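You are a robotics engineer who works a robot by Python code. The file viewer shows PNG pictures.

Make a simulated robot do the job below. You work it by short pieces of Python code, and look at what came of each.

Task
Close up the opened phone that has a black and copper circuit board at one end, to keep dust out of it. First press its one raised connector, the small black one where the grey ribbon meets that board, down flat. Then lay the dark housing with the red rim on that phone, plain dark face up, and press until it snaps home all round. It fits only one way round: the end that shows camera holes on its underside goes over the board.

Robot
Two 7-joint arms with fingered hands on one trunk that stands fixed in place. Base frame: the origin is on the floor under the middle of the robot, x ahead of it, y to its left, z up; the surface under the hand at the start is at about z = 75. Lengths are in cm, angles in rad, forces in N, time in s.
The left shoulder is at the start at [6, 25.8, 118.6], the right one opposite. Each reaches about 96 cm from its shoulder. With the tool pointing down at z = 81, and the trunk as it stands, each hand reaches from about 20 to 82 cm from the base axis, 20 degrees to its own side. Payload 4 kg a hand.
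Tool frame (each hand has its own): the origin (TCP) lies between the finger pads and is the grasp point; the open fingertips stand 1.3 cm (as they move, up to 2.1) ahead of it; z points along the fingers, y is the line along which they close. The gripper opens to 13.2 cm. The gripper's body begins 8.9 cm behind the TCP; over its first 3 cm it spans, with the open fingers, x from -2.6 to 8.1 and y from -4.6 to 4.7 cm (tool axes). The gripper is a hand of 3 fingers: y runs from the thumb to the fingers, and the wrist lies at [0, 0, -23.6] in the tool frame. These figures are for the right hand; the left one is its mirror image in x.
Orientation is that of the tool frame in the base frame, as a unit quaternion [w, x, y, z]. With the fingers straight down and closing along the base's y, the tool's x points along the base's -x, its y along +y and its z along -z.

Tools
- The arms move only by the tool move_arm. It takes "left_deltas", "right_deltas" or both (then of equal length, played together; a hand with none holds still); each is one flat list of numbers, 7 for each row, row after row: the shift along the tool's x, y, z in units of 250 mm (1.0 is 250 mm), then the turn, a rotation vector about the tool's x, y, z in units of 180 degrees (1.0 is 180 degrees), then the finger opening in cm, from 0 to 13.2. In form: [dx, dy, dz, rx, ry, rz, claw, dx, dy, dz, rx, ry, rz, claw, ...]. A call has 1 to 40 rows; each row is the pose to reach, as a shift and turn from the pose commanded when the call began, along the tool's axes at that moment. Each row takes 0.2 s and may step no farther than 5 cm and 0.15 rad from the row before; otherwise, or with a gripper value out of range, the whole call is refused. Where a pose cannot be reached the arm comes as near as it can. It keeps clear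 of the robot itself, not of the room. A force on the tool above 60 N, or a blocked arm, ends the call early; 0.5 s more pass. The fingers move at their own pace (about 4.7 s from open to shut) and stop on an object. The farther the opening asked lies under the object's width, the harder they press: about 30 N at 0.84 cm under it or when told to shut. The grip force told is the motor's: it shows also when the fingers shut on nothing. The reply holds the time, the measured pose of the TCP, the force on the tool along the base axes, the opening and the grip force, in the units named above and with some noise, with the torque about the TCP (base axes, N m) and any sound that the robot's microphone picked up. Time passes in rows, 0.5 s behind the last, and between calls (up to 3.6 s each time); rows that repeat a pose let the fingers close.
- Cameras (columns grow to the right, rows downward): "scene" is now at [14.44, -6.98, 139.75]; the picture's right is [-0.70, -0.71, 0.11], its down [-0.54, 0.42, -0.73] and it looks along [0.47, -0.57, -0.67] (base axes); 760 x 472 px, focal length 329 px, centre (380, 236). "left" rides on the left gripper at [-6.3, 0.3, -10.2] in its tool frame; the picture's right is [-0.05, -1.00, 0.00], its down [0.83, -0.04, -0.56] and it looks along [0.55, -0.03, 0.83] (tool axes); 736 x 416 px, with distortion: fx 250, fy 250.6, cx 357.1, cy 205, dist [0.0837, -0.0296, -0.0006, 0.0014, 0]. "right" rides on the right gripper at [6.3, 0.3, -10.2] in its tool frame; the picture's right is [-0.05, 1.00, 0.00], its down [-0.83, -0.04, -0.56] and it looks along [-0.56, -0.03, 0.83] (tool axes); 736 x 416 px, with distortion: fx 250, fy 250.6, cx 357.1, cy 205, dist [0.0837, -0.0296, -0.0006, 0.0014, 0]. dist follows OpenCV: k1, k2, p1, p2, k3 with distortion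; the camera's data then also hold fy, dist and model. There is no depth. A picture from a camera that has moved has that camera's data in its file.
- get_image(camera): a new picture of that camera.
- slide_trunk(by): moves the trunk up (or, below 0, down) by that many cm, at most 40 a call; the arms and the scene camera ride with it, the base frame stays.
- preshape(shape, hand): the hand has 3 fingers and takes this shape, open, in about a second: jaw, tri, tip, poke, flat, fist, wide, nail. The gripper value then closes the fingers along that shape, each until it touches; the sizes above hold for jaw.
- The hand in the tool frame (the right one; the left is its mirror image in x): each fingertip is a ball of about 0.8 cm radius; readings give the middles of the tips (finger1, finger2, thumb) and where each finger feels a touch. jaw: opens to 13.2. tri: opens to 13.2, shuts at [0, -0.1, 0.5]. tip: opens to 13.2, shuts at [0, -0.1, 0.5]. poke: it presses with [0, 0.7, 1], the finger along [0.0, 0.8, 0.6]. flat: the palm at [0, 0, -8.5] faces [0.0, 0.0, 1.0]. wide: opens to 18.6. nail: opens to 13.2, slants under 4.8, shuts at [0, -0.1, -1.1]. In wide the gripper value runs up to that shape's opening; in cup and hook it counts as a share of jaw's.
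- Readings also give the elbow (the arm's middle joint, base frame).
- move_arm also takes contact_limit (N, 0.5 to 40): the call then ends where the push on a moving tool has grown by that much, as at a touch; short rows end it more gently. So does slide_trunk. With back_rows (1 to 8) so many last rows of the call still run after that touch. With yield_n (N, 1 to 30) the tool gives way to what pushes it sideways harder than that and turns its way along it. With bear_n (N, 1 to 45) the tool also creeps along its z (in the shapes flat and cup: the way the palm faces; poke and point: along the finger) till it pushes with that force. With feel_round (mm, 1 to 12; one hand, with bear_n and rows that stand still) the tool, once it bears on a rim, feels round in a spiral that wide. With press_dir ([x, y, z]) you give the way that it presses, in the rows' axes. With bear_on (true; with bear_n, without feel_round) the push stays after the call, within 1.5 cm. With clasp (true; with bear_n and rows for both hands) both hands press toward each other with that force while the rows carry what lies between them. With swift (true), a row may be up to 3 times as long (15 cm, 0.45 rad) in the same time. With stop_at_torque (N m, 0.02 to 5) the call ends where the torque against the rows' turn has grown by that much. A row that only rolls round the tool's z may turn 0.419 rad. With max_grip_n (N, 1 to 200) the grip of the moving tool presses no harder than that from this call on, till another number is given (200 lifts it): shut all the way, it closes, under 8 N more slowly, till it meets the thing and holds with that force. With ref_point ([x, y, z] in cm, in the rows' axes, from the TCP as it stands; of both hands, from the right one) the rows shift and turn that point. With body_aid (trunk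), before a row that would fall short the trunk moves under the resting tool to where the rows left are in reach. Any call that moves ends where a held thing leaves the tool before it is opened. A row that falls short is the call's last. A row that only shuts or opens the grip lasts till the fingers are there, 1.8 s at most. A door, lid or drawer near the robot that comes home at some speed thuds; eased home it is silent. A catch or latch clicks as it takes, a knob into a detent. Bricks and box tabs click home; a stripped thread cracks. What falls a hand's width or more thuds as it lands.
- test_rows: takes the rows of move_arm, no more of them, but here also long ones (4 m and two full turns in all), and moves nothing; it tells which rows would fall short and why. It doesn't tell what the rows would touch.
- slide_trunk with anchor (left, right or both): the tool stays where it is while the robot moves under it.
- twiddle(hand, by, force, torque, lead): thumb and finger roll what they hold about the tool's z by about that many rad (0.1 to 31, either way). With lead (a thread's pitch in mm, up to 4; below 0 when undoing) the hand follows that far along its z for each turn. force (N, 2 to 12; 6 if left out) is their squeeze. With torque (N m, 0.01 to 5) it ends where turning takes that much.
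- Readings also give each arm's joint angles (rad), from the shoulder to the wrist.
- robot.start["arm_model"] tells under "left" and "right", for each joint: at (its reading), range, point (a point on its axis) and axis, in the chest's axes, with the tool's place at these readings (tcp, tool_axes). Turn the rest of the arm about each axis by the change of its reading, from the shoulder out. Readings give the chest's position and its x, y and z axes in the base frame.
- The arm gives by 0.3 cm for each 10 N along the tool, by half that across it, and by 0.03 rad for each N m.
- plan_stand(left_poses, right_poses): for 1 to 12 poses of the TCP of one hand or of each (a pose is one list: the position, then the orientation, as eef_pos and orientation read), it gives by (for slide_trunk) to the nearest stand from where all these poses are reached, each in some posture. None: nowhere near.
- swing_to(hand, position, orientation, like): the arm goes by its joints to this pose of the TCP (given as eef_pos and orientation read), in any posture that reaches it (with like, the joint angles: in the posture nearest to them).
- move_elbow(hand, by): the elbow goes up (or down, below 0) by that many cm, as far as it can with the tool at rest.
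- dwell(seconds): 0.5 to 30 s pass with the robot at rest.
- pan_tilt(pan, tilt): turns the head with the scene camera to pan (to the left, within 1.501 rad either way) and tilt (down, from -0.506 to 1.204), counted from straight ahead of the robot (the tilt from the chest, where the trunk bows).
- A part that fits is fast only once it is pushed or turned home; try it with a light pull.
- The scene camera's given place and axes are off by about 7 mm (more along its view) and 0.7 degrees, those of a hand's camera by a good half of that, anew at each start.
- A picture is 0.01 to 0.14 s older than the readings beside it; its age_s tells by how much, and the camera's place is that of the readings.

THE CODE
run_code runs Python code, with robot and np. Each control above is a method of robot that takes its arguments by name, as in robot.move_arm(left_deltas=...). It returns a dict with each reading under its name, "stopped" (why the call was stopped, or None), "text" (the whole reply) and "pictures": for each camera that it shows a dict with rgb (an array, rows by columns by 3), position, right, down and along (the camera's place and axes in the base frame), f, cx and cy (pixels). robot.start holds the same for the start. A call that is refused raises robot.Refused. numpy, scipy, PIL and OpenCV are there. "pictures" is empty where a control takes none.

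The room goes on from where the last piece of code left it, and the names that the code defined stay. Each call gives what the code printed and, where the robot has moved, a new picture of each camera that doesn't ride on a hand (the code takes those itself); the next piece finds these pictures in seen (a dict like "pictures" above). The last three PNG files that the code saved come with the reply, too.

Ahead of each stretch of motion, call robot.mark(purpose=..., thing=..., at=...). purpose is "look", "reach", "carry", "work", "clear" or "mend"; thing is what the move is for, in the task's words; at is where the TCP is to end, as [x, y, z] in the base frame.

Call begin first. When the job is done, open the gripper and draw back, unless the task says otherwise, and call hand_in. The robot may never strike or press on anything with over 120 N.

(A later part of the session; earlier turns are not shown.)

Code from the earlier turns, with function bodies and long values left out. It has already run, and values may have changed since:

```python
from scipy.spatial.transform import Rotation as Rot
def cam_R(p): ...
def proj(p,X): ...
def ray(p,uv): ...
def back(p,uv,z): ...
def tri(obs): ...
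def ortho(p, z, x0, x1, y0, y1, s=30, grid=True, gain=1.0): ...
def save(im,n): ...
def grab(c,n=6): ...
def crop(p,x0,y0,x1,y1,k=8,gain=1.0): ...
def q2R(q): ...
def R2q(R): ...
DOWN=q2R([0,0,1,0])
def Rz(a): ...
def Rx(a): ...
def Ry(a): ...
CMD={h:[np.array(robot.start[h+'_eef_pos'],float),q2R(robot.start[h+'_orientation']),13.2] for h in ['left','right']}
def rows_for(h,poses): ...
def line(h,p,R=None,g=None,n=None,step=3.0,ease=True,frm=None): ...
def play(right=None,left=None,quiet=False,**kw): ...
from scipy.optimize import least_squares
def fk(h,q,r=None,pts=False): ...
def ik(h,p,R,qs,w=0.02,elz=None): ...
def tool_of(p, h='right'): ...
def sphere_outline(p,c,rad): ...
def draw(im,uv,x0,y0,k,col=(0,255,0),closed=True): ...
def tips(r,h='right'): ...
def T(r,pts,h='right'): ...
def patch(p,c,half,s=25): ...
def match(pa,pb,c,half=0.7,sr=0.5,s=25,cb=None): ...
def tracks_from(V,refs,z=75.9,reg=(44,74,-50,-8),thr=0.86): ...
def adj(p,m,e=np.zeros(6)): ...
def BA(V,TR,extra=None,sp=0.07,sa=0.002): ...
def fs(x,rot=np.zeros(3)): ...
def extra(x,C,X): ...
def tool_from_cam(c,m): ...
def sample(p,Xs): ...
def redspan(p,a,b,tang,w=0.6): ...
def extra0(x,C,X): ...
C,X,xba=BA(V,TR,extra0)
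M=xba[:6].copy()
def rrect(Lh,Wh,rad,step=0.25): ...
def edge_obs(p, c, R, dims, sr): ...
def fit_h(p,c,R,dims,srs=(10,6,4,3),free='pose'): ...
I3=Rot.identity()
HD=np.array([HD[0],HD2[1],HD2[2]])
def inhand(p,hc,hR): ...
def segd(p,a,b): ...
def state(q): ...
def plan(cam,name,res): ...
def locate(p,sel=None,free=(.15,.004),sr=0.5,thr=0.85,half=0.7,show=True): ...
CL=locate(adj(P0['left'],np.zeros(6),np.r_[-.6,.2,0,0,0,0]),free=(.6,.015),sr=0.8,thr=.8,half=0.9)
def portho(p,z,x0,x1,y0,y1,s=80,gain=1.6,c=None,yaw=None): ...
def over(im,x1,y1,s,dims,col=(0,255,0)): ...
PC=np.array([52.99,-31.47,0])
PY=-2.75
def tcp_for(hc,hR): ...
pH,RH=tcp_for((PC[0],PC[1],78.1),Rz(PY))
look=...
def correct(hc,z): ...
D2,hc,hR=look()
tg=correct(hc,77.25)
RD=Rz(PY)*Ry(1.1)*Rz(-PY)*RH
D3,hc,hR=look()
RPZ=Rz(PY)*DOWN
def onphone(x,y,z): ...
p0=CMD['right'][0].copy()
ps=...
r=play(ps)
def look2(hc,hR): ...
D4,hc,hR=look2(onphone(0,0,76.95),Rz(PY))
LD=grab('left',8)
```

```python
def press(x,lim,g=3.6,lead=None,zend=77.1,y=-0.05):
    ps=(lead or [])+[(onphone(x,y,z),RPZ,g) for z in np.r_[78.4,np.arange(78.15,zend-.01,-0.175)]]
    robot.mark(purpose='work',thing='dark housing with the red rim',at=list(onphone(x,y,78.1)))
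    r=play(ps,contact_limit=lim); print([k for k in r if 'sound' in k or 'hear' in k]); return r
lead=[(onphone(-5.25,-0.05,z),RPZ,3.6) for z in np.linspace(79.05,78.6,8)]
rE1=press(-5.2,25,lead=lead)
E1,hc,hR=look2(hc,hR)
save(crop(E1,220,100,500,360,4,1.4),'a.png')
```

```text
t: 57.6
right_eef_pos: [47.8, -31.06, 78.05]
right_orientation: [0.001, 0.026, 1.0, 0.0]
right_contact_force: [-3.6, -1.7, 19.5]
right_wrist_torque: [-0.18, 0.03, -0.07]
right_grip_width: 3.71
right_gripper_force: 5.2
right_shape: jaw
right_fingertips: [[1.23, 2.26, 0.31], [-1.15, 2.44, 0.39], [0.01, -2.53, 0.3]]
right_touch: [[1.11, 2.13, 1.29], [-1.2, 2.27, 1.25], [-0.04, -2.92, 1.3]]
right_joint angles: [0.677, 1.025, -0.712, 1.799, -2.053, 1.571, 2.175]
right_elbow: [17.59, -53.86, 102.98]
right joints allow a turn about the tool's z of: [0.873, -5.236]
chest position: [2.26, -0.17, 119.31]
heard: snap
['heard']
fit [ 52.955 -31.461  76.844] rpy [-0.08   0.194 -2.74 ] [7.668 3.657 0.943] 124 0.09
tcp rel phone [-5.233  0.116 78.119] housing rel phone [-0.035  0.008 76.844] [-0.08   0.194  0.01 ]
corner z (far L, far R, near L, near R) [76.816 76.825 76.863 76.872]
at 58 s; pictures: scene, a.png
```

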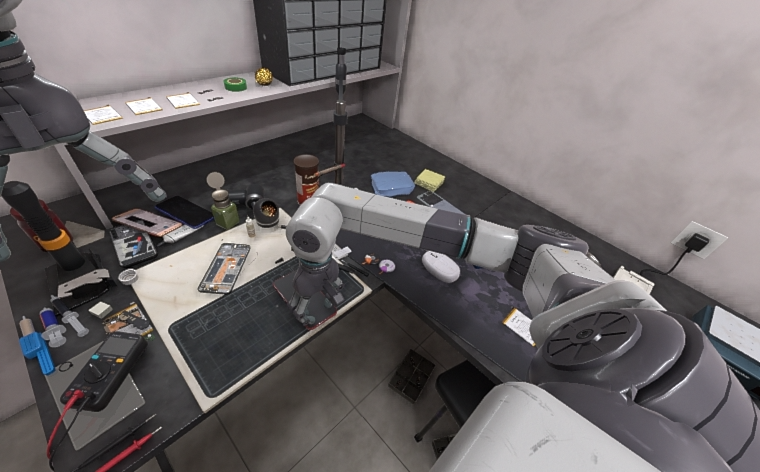

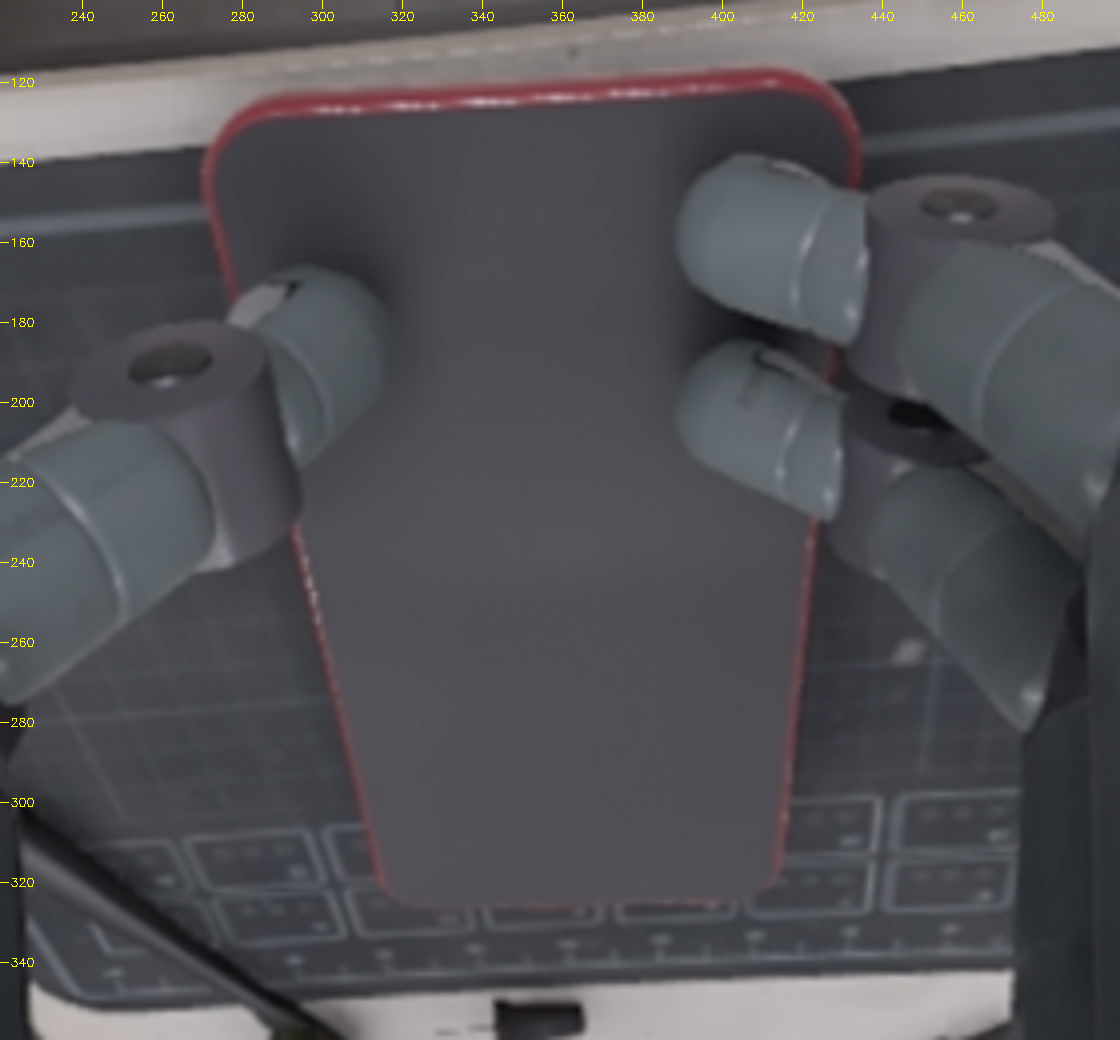

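```python
print(repr(rE1['heard']))
def hop(x0,x1,g=3.6,y=-0.05):
    return [(onphone(x0+(x1-x0)*s,y,z),RPZ,g) for s,z in [(0,77.9),(0,78.6),(.2,79.0),(.55,79.1),(.88,78.9),(1,78.65)]]
rE2=press(0,27,lead=hop(-5.2,0),zend=76.92)
E2,hc,hR=look2(hc,hR)
```

```text
'snap'
t: 58.8
right_eef_pos: [48.34, -31.32, 78.79]
right_orientation: [-0.002, 0.025, 1.0, 0.0]
right_contact_force: [0.5, -0.1, 0.6]
right_wrist_torque: [-0.03, 0.01, 0.02]
right_grip_width: 3.52
right_gripper_force: 0.0
right_shape: jaw
right_fingertips: [[1.21, 2.53, 0.5], [-1.16, 2.61, 0.47], [-0.01, -2.75, 0.43]]
right_joint angles: [0.695, 1.023, -0.705, 1.798, -2.042, 1.592, 2.169]
right_elbow: [18.12, -53.66, 103.47]
right joints allow a turn about the tool's z of: [0.873, -5.236]
chest position: [2.47, -0.17, 119.26]
stopped in row 3 (right hand): the held thing left the tool; the commanded pose is now the measured one
[]
fit [ 52.978 -31.466  76.848] rpy [-0.145  0.344 -2.703] [7.668 3.657 0.943] 123 0.07
tcp rel phone [-4.706  0.043 78.892] housing rel phone [-0.012  0.004 76.848] [-0.145  0.344  0.047]
corner z (far L, far R, near L, near R) [76.798 76.814 76.882 76.898]
at 59 s; pictures: scene
```

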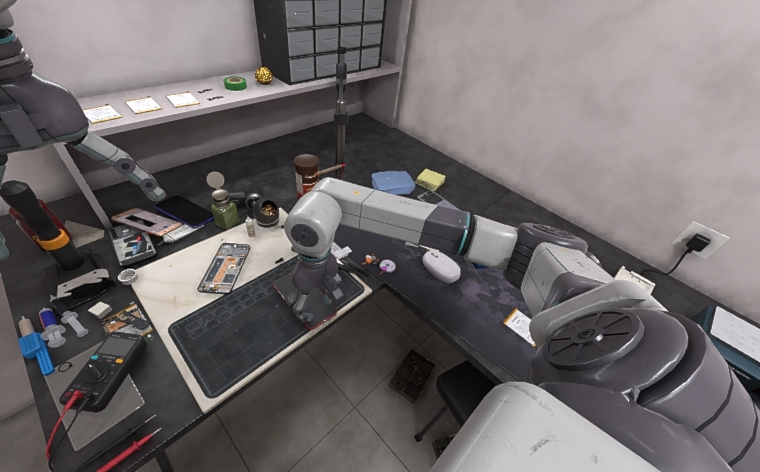

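```python
rE2=press(0,27,lead=hop(-5.2,0)[2:],zend=76.92)
E2,hc,hR=look2(hc,hR)
```

```text
t: 62.7
right_eef_pos: [52.92, -31.38, 78.05]
right_orientation: [0.001, 0.026, 1.0, 0.002]
right_contact_force: [-5.4, -0.6, 22.8]
right_wrist_torque: [-0.1, 0.1, 0.0]
right_grip_width: 3.78
right_gripper_force: 0.0
right_shape: jaw
right_fingertips: [[1.25, 2.64, 0.56], [-1.16, 2.61, 0.47], [-0.01, -2.75, 0.43]]
right_touch: [[1.21, 2.47, 1.45], [-1.05, 2.41, 1.41], [0.02, -2.99, 1.32]]
right_joint angles: [0.78, 0.911, -0.73, 1.62, -2.087, 1.606, 2.084]
right_elbow: [21.03, -51.48, 101.93]
right joints allow a turn about the tool's z of: [1.396, -5.061]
chest position: [2.12, -0.09, 119.37]
[]
fit [ 53.091 -31.47   76.879] rpy [ 0.039  0.479 -2.747] [7.668 3.657 0.943] 95 0.06
tcp rel phone [-0.077  0.126 78.172] housing rel phone [ 0.101  0.005 76.879] [0.039 0.479 0.003]
corner z (far L, far R, near L, near R) [76.823 76.818 76.94  76.935]
at 63 s; pictures: scene
```

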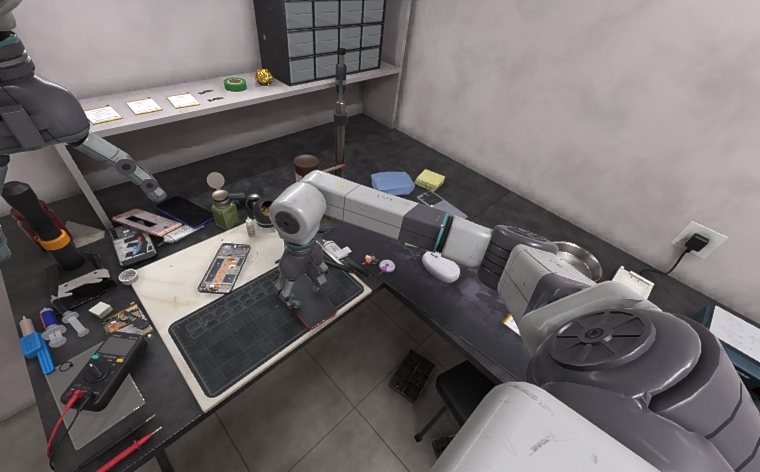

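```python
rE3=press(5.3,27,lead=hop(0,5.3),zend=76.92)
E3,hc3,hR3=look2(hc,hR)
```

```text
t: 67.8
right_eef_pos: [58.35, -31.73, 78.04]
right_orientation: [0.002, 0.025, 1.0, 0.0]
right_contact_force: [-3.4, 0.6, 23.2]
right_wrist_torque: [-0.03, 0.12, 0.0]
right_grip_width: 3.72
right_gripper_force: 0.0
right_shape: jaw
right_fingertips: [[1.25, 2.64, 0.56], [-1.16, 2.61, 0.47], [-0.01, -2.75, 0.43]]
right_touch: [[1.46, 2.48, 1.39], [-0.92, 2.48, 1.38], [0.34, -3.01, 1.43]]
right_joint angles: [0.888, 0.799, -0.75, 1.419, -2.131, 1.614, 1.99]
right_elbow: [24.51, -48.88, 101.65]
right joints allow a turn about the tool's z of: [1.047, -5.061]
chest position: [2.15, -0.06, 119.36]
[]
fit [ 53.139 -31.474  76.928] rpy [ 0.103  0.622 -2.781] [7.668 3.657 0.943] 73 0.04
tcp rel phone [ 5.284  0.07  78.181] housing rel phone [ 0.149  0.003 76.928] [ 0.103  0.622 -0.031]
corner z (far L, far R, near L, near R) [76.858 76.846 77.01  76.998]
at 68 s; pictures: scene
```

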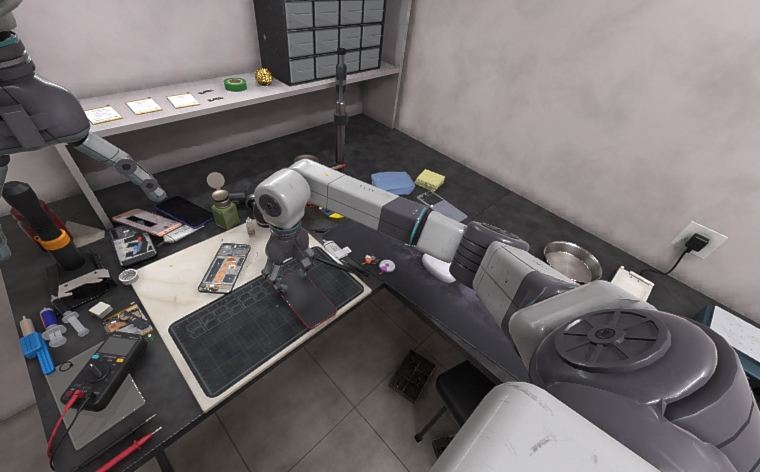

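```python
robot.mark(purpose='work',thing='dark housing with the red rim',at=list(onphone(5.3,-.05,78.0)))
r=play([(onphone(5.3-0.03*i,-.05,z),RPZ,3.6) for i,z in enumerate((76.73,76.54,76.35,76.17))],contact_limit=17); rE4=r
E4,_,_=look2(hc,hR)
```

```text
t: 69.0
right_eef_pos: [58.39, -31.69, 78.07]
right_orientation: [0.004, 0.025, 1.0, -0.001]
right_contact_force: [-2.9, -1.1, 36.3]
right_wrist_torque: [-0.33, 0.27, 0.05]
right_grip_width: 3.45
right_gripper_force: 0.0
right_shape: jaw
right_fingertips: [[1.21, 2.46, 0.52], [-1.16, 2.61, 0.47], [-0.07, -2.69, 0.58]]
right_touch: [[1.56, 2.53, 1.4], [-0.81, 2.53, 1.46], [0.4, -2.98, 1.42]]
right_joint angles: [0.89, 0.798, -0.75, 1.415, -2.136, 1.614, 1.99]
right_elbow: [24.73, -48.56, 101.73]
right joints allow a turn about the tool's z of: [1.047, -5.061]
chest position: [1.97, -0.08, 119.33]
fit [ 53.161 -31.471  76.915] rpy [ 0.083  0.603 -2.763] [7.668 3.657 0.943] 73 0.05
tcp rel phone [ 5.305  0.11  78.215] housing rel phone [ 0.171  0.007 76.915] [ 0.083  0.603 -0.013]
corner z (far L, far R, near L, near R) [76.847 76.837 76.994 76.984]
at 69 s; pictures: scene
```

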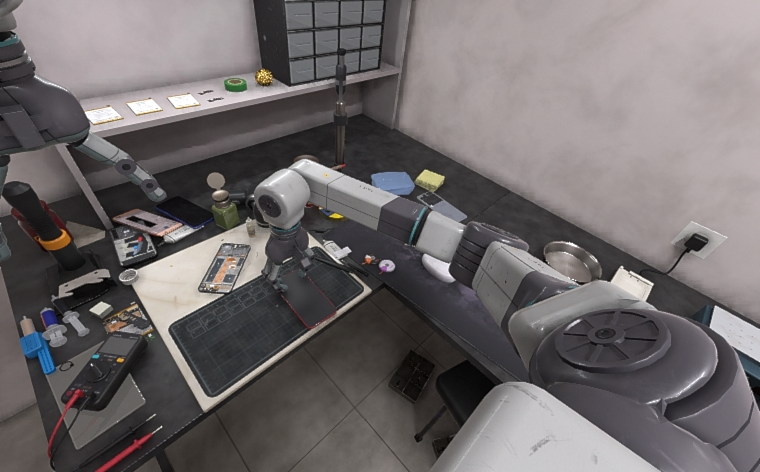

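```python
end=np.array([49,-35,91.0])
robot.mark(purpose='clear',thing='closed phone',at=list(end))
a=onphone(5.25,-.05,78.9); ctrl=a+[0,0,7]
ps=[(onphone(5.22,-.05,77.4),RPZ,3.6),(a,RPZ,3.6)]
for i in range(1,13):
    s=1-(1-i/12)**1.7
    ps.append(((1-s)**2*a+2*s*(1-s)*ctrl+s*s*end,RPZ,13.2))
r=play(ps); rF=r
F1,hc,hR=look2(onphone(0,0,76.85),Rz(PY)); LF=grab('left',10); SF=grab('scene',8)
save(crop(F1,0,0,736,416,2,1.3),'a.png')
save(crop(LF,450,30,590,170,7,1.4),'b.png')
save(crop(SF,255,255,355,345,9,1.3),'c.png')
```

```text
t: 72.0
right_eef_pos: [48.89, -35.1, 90.96]
right_orientation: [0.002, 0.024, 1.0, 0.0]
right_contact_force: [-0.1, 0.1, 0.5]
right_wrist_torque: [-0.03, 0.01, -0.03]
right_grip_width: 13.15
right_gripper_force: 0.0
right_shape: jaw
right_fingertips: [[1.2, 7.42, 0.52], [-1.22, 7.4, 0.49], [0.03, -7.5, 0.4]]
right_joint angles: [0.831, 1.129, -0.593, 1.848, -1.871, 1.782, 2.129]
right_elbow: [18.08, -55.75, 107.87]
right joints allow a turn about the tool's z of: [0.873, -5.061]
chest position: [2.47, -0.22, 119.19]
fit [ 53.126 -31.433  76.695] rpy [-2.061  0.072 -2.677] [7.668 3.657 0.943] 171 0.09
tcp rel phone [-4.026 -3.745 91.127] housing rel phone [ 0.134  0.044 76.695] [-2.061  0.072  0.073]
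corner z (far L, far R, near L, near R) [76.567 76.805 76.585 76.822]
at 72 s; pictures: scene, a.png, b.png, c.png
```

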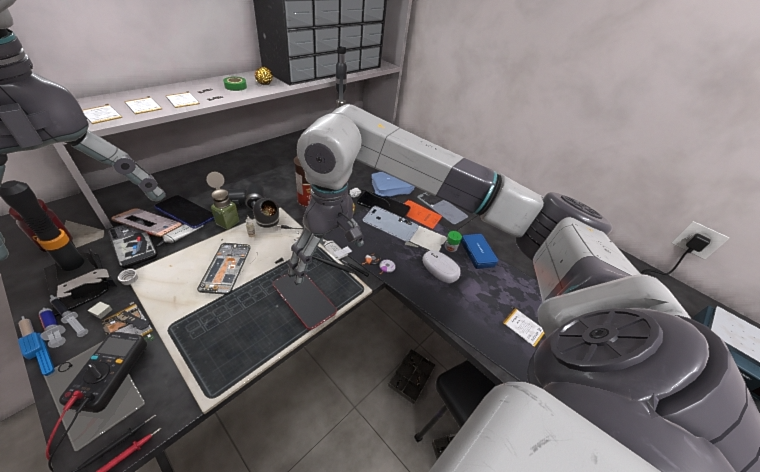

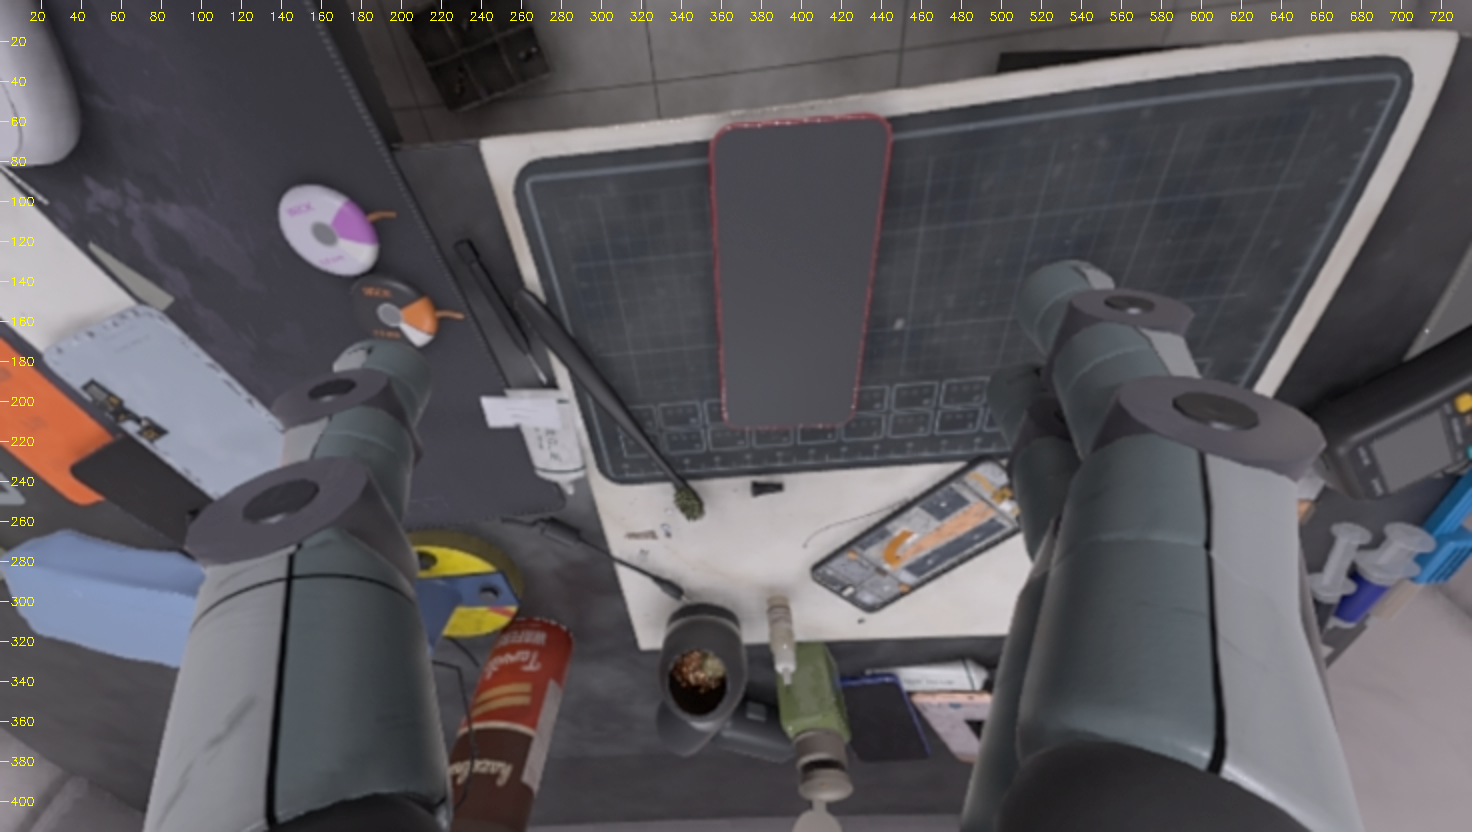

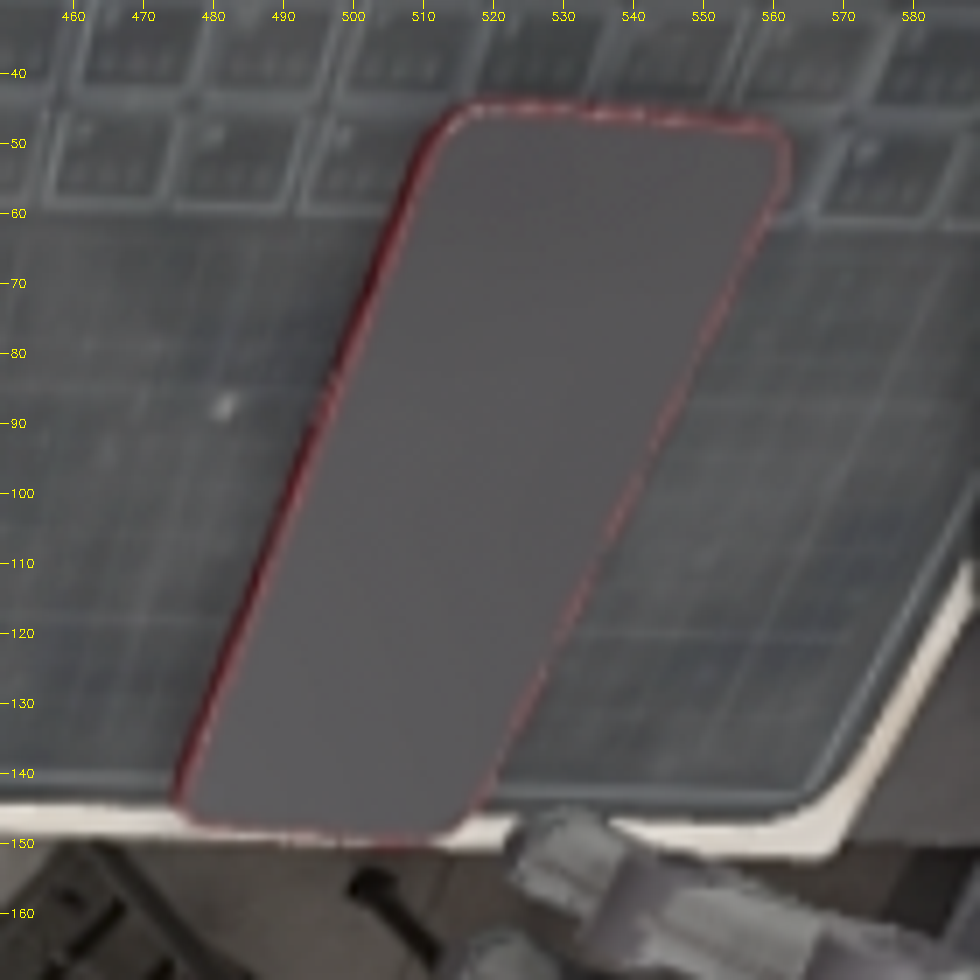

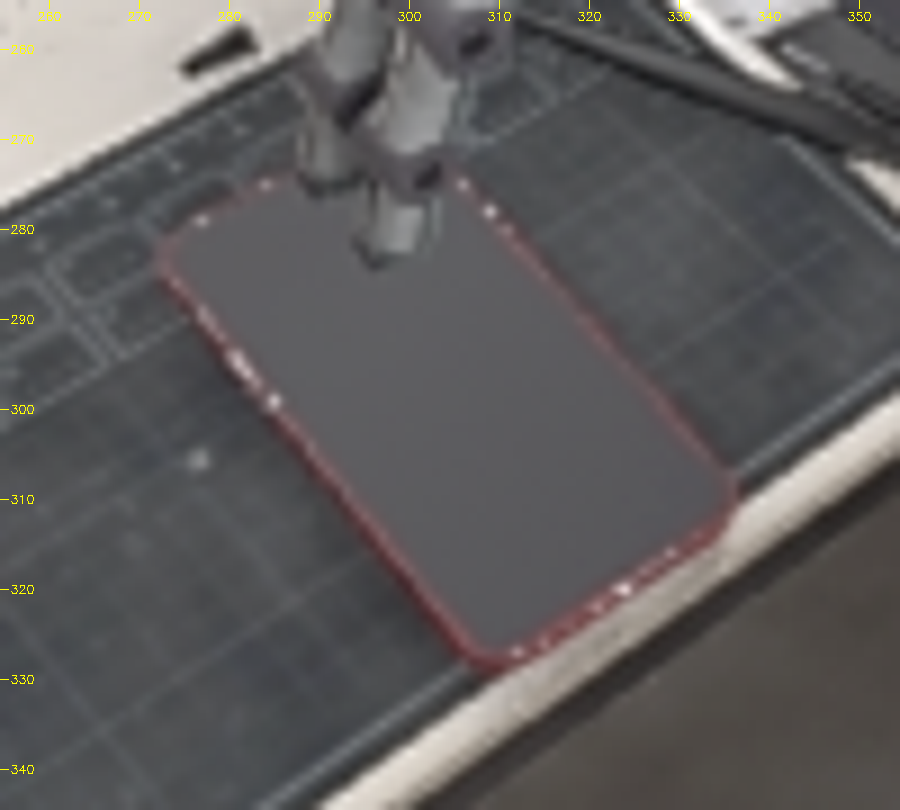

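```python
CLF=locate(adj(LF,np.zeros(6),np.r_[-.7,0,-.4,0,0,0]),sel=lambda P_:not(44<P_[0]<62 and -36<P_[1]<-27),free=(.6,.015),sr=0.6,thr=.8,half=0.9)
def multi(ps,c,R):
    c=np.array(c,float)
    for sr in (4,3,3):
        obs=[edge_obs(p,c,R,HD,sr) for p in ps]; P3=rrect(*HD)[0]
        def f(x):
            R2=Rot.from_rotvec(x[3:6])*R
            return np.concatenate([W*(np.sum((proj(p,c+x[:3]+R2.apply(P3[I]))-U)*N,1)-x[6+k]) for k,(p,(I,U,N,W)) in enumerate(zip(ps,obs))])
        s=least_squares(f,np.zeros(6+len(ps)),loss='cauchy',f_scale=.3); c=c+s.x[:3]; R=Rot.from_rotvec(s.x[3:6])*R
    print(c,R.as_euler('xyz',degrees=True),(c+R.apply([[7,3.3,0],[7,-3.3,0],[-7,3.3,0],[-7,-3.3,0]]))[:,2])
print('on phone'); multi([F1,CLF],onphone(0,0,76.85),Rz(PY))
print('on mat at the start'); multi([C['1'],CL],(54.8,-21.06,76.76),I3)
```

```text
locate 110 [-0.056  0.06   0.032] [ 0.128 -0.147 -0.344] 0.16
locate 111 [-0.002 -0.04   0.031] [ 0.049 -0.011 -0.013] 0.16
on phone
[ 53.109 -31.478  76.772] [ 1.636 -0.319 -2.692] [76.905 76.717 76.827 76.639]
on mat at the start
[ 54.792 -21.029  76.712] [-0.203 -0.116  0.054] [76.715 76.738 76.686 76.71 ]
at 72 s; pictures: none, as the robot has not moved
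```

Request:
hand_in()

```text
Handed in.
```

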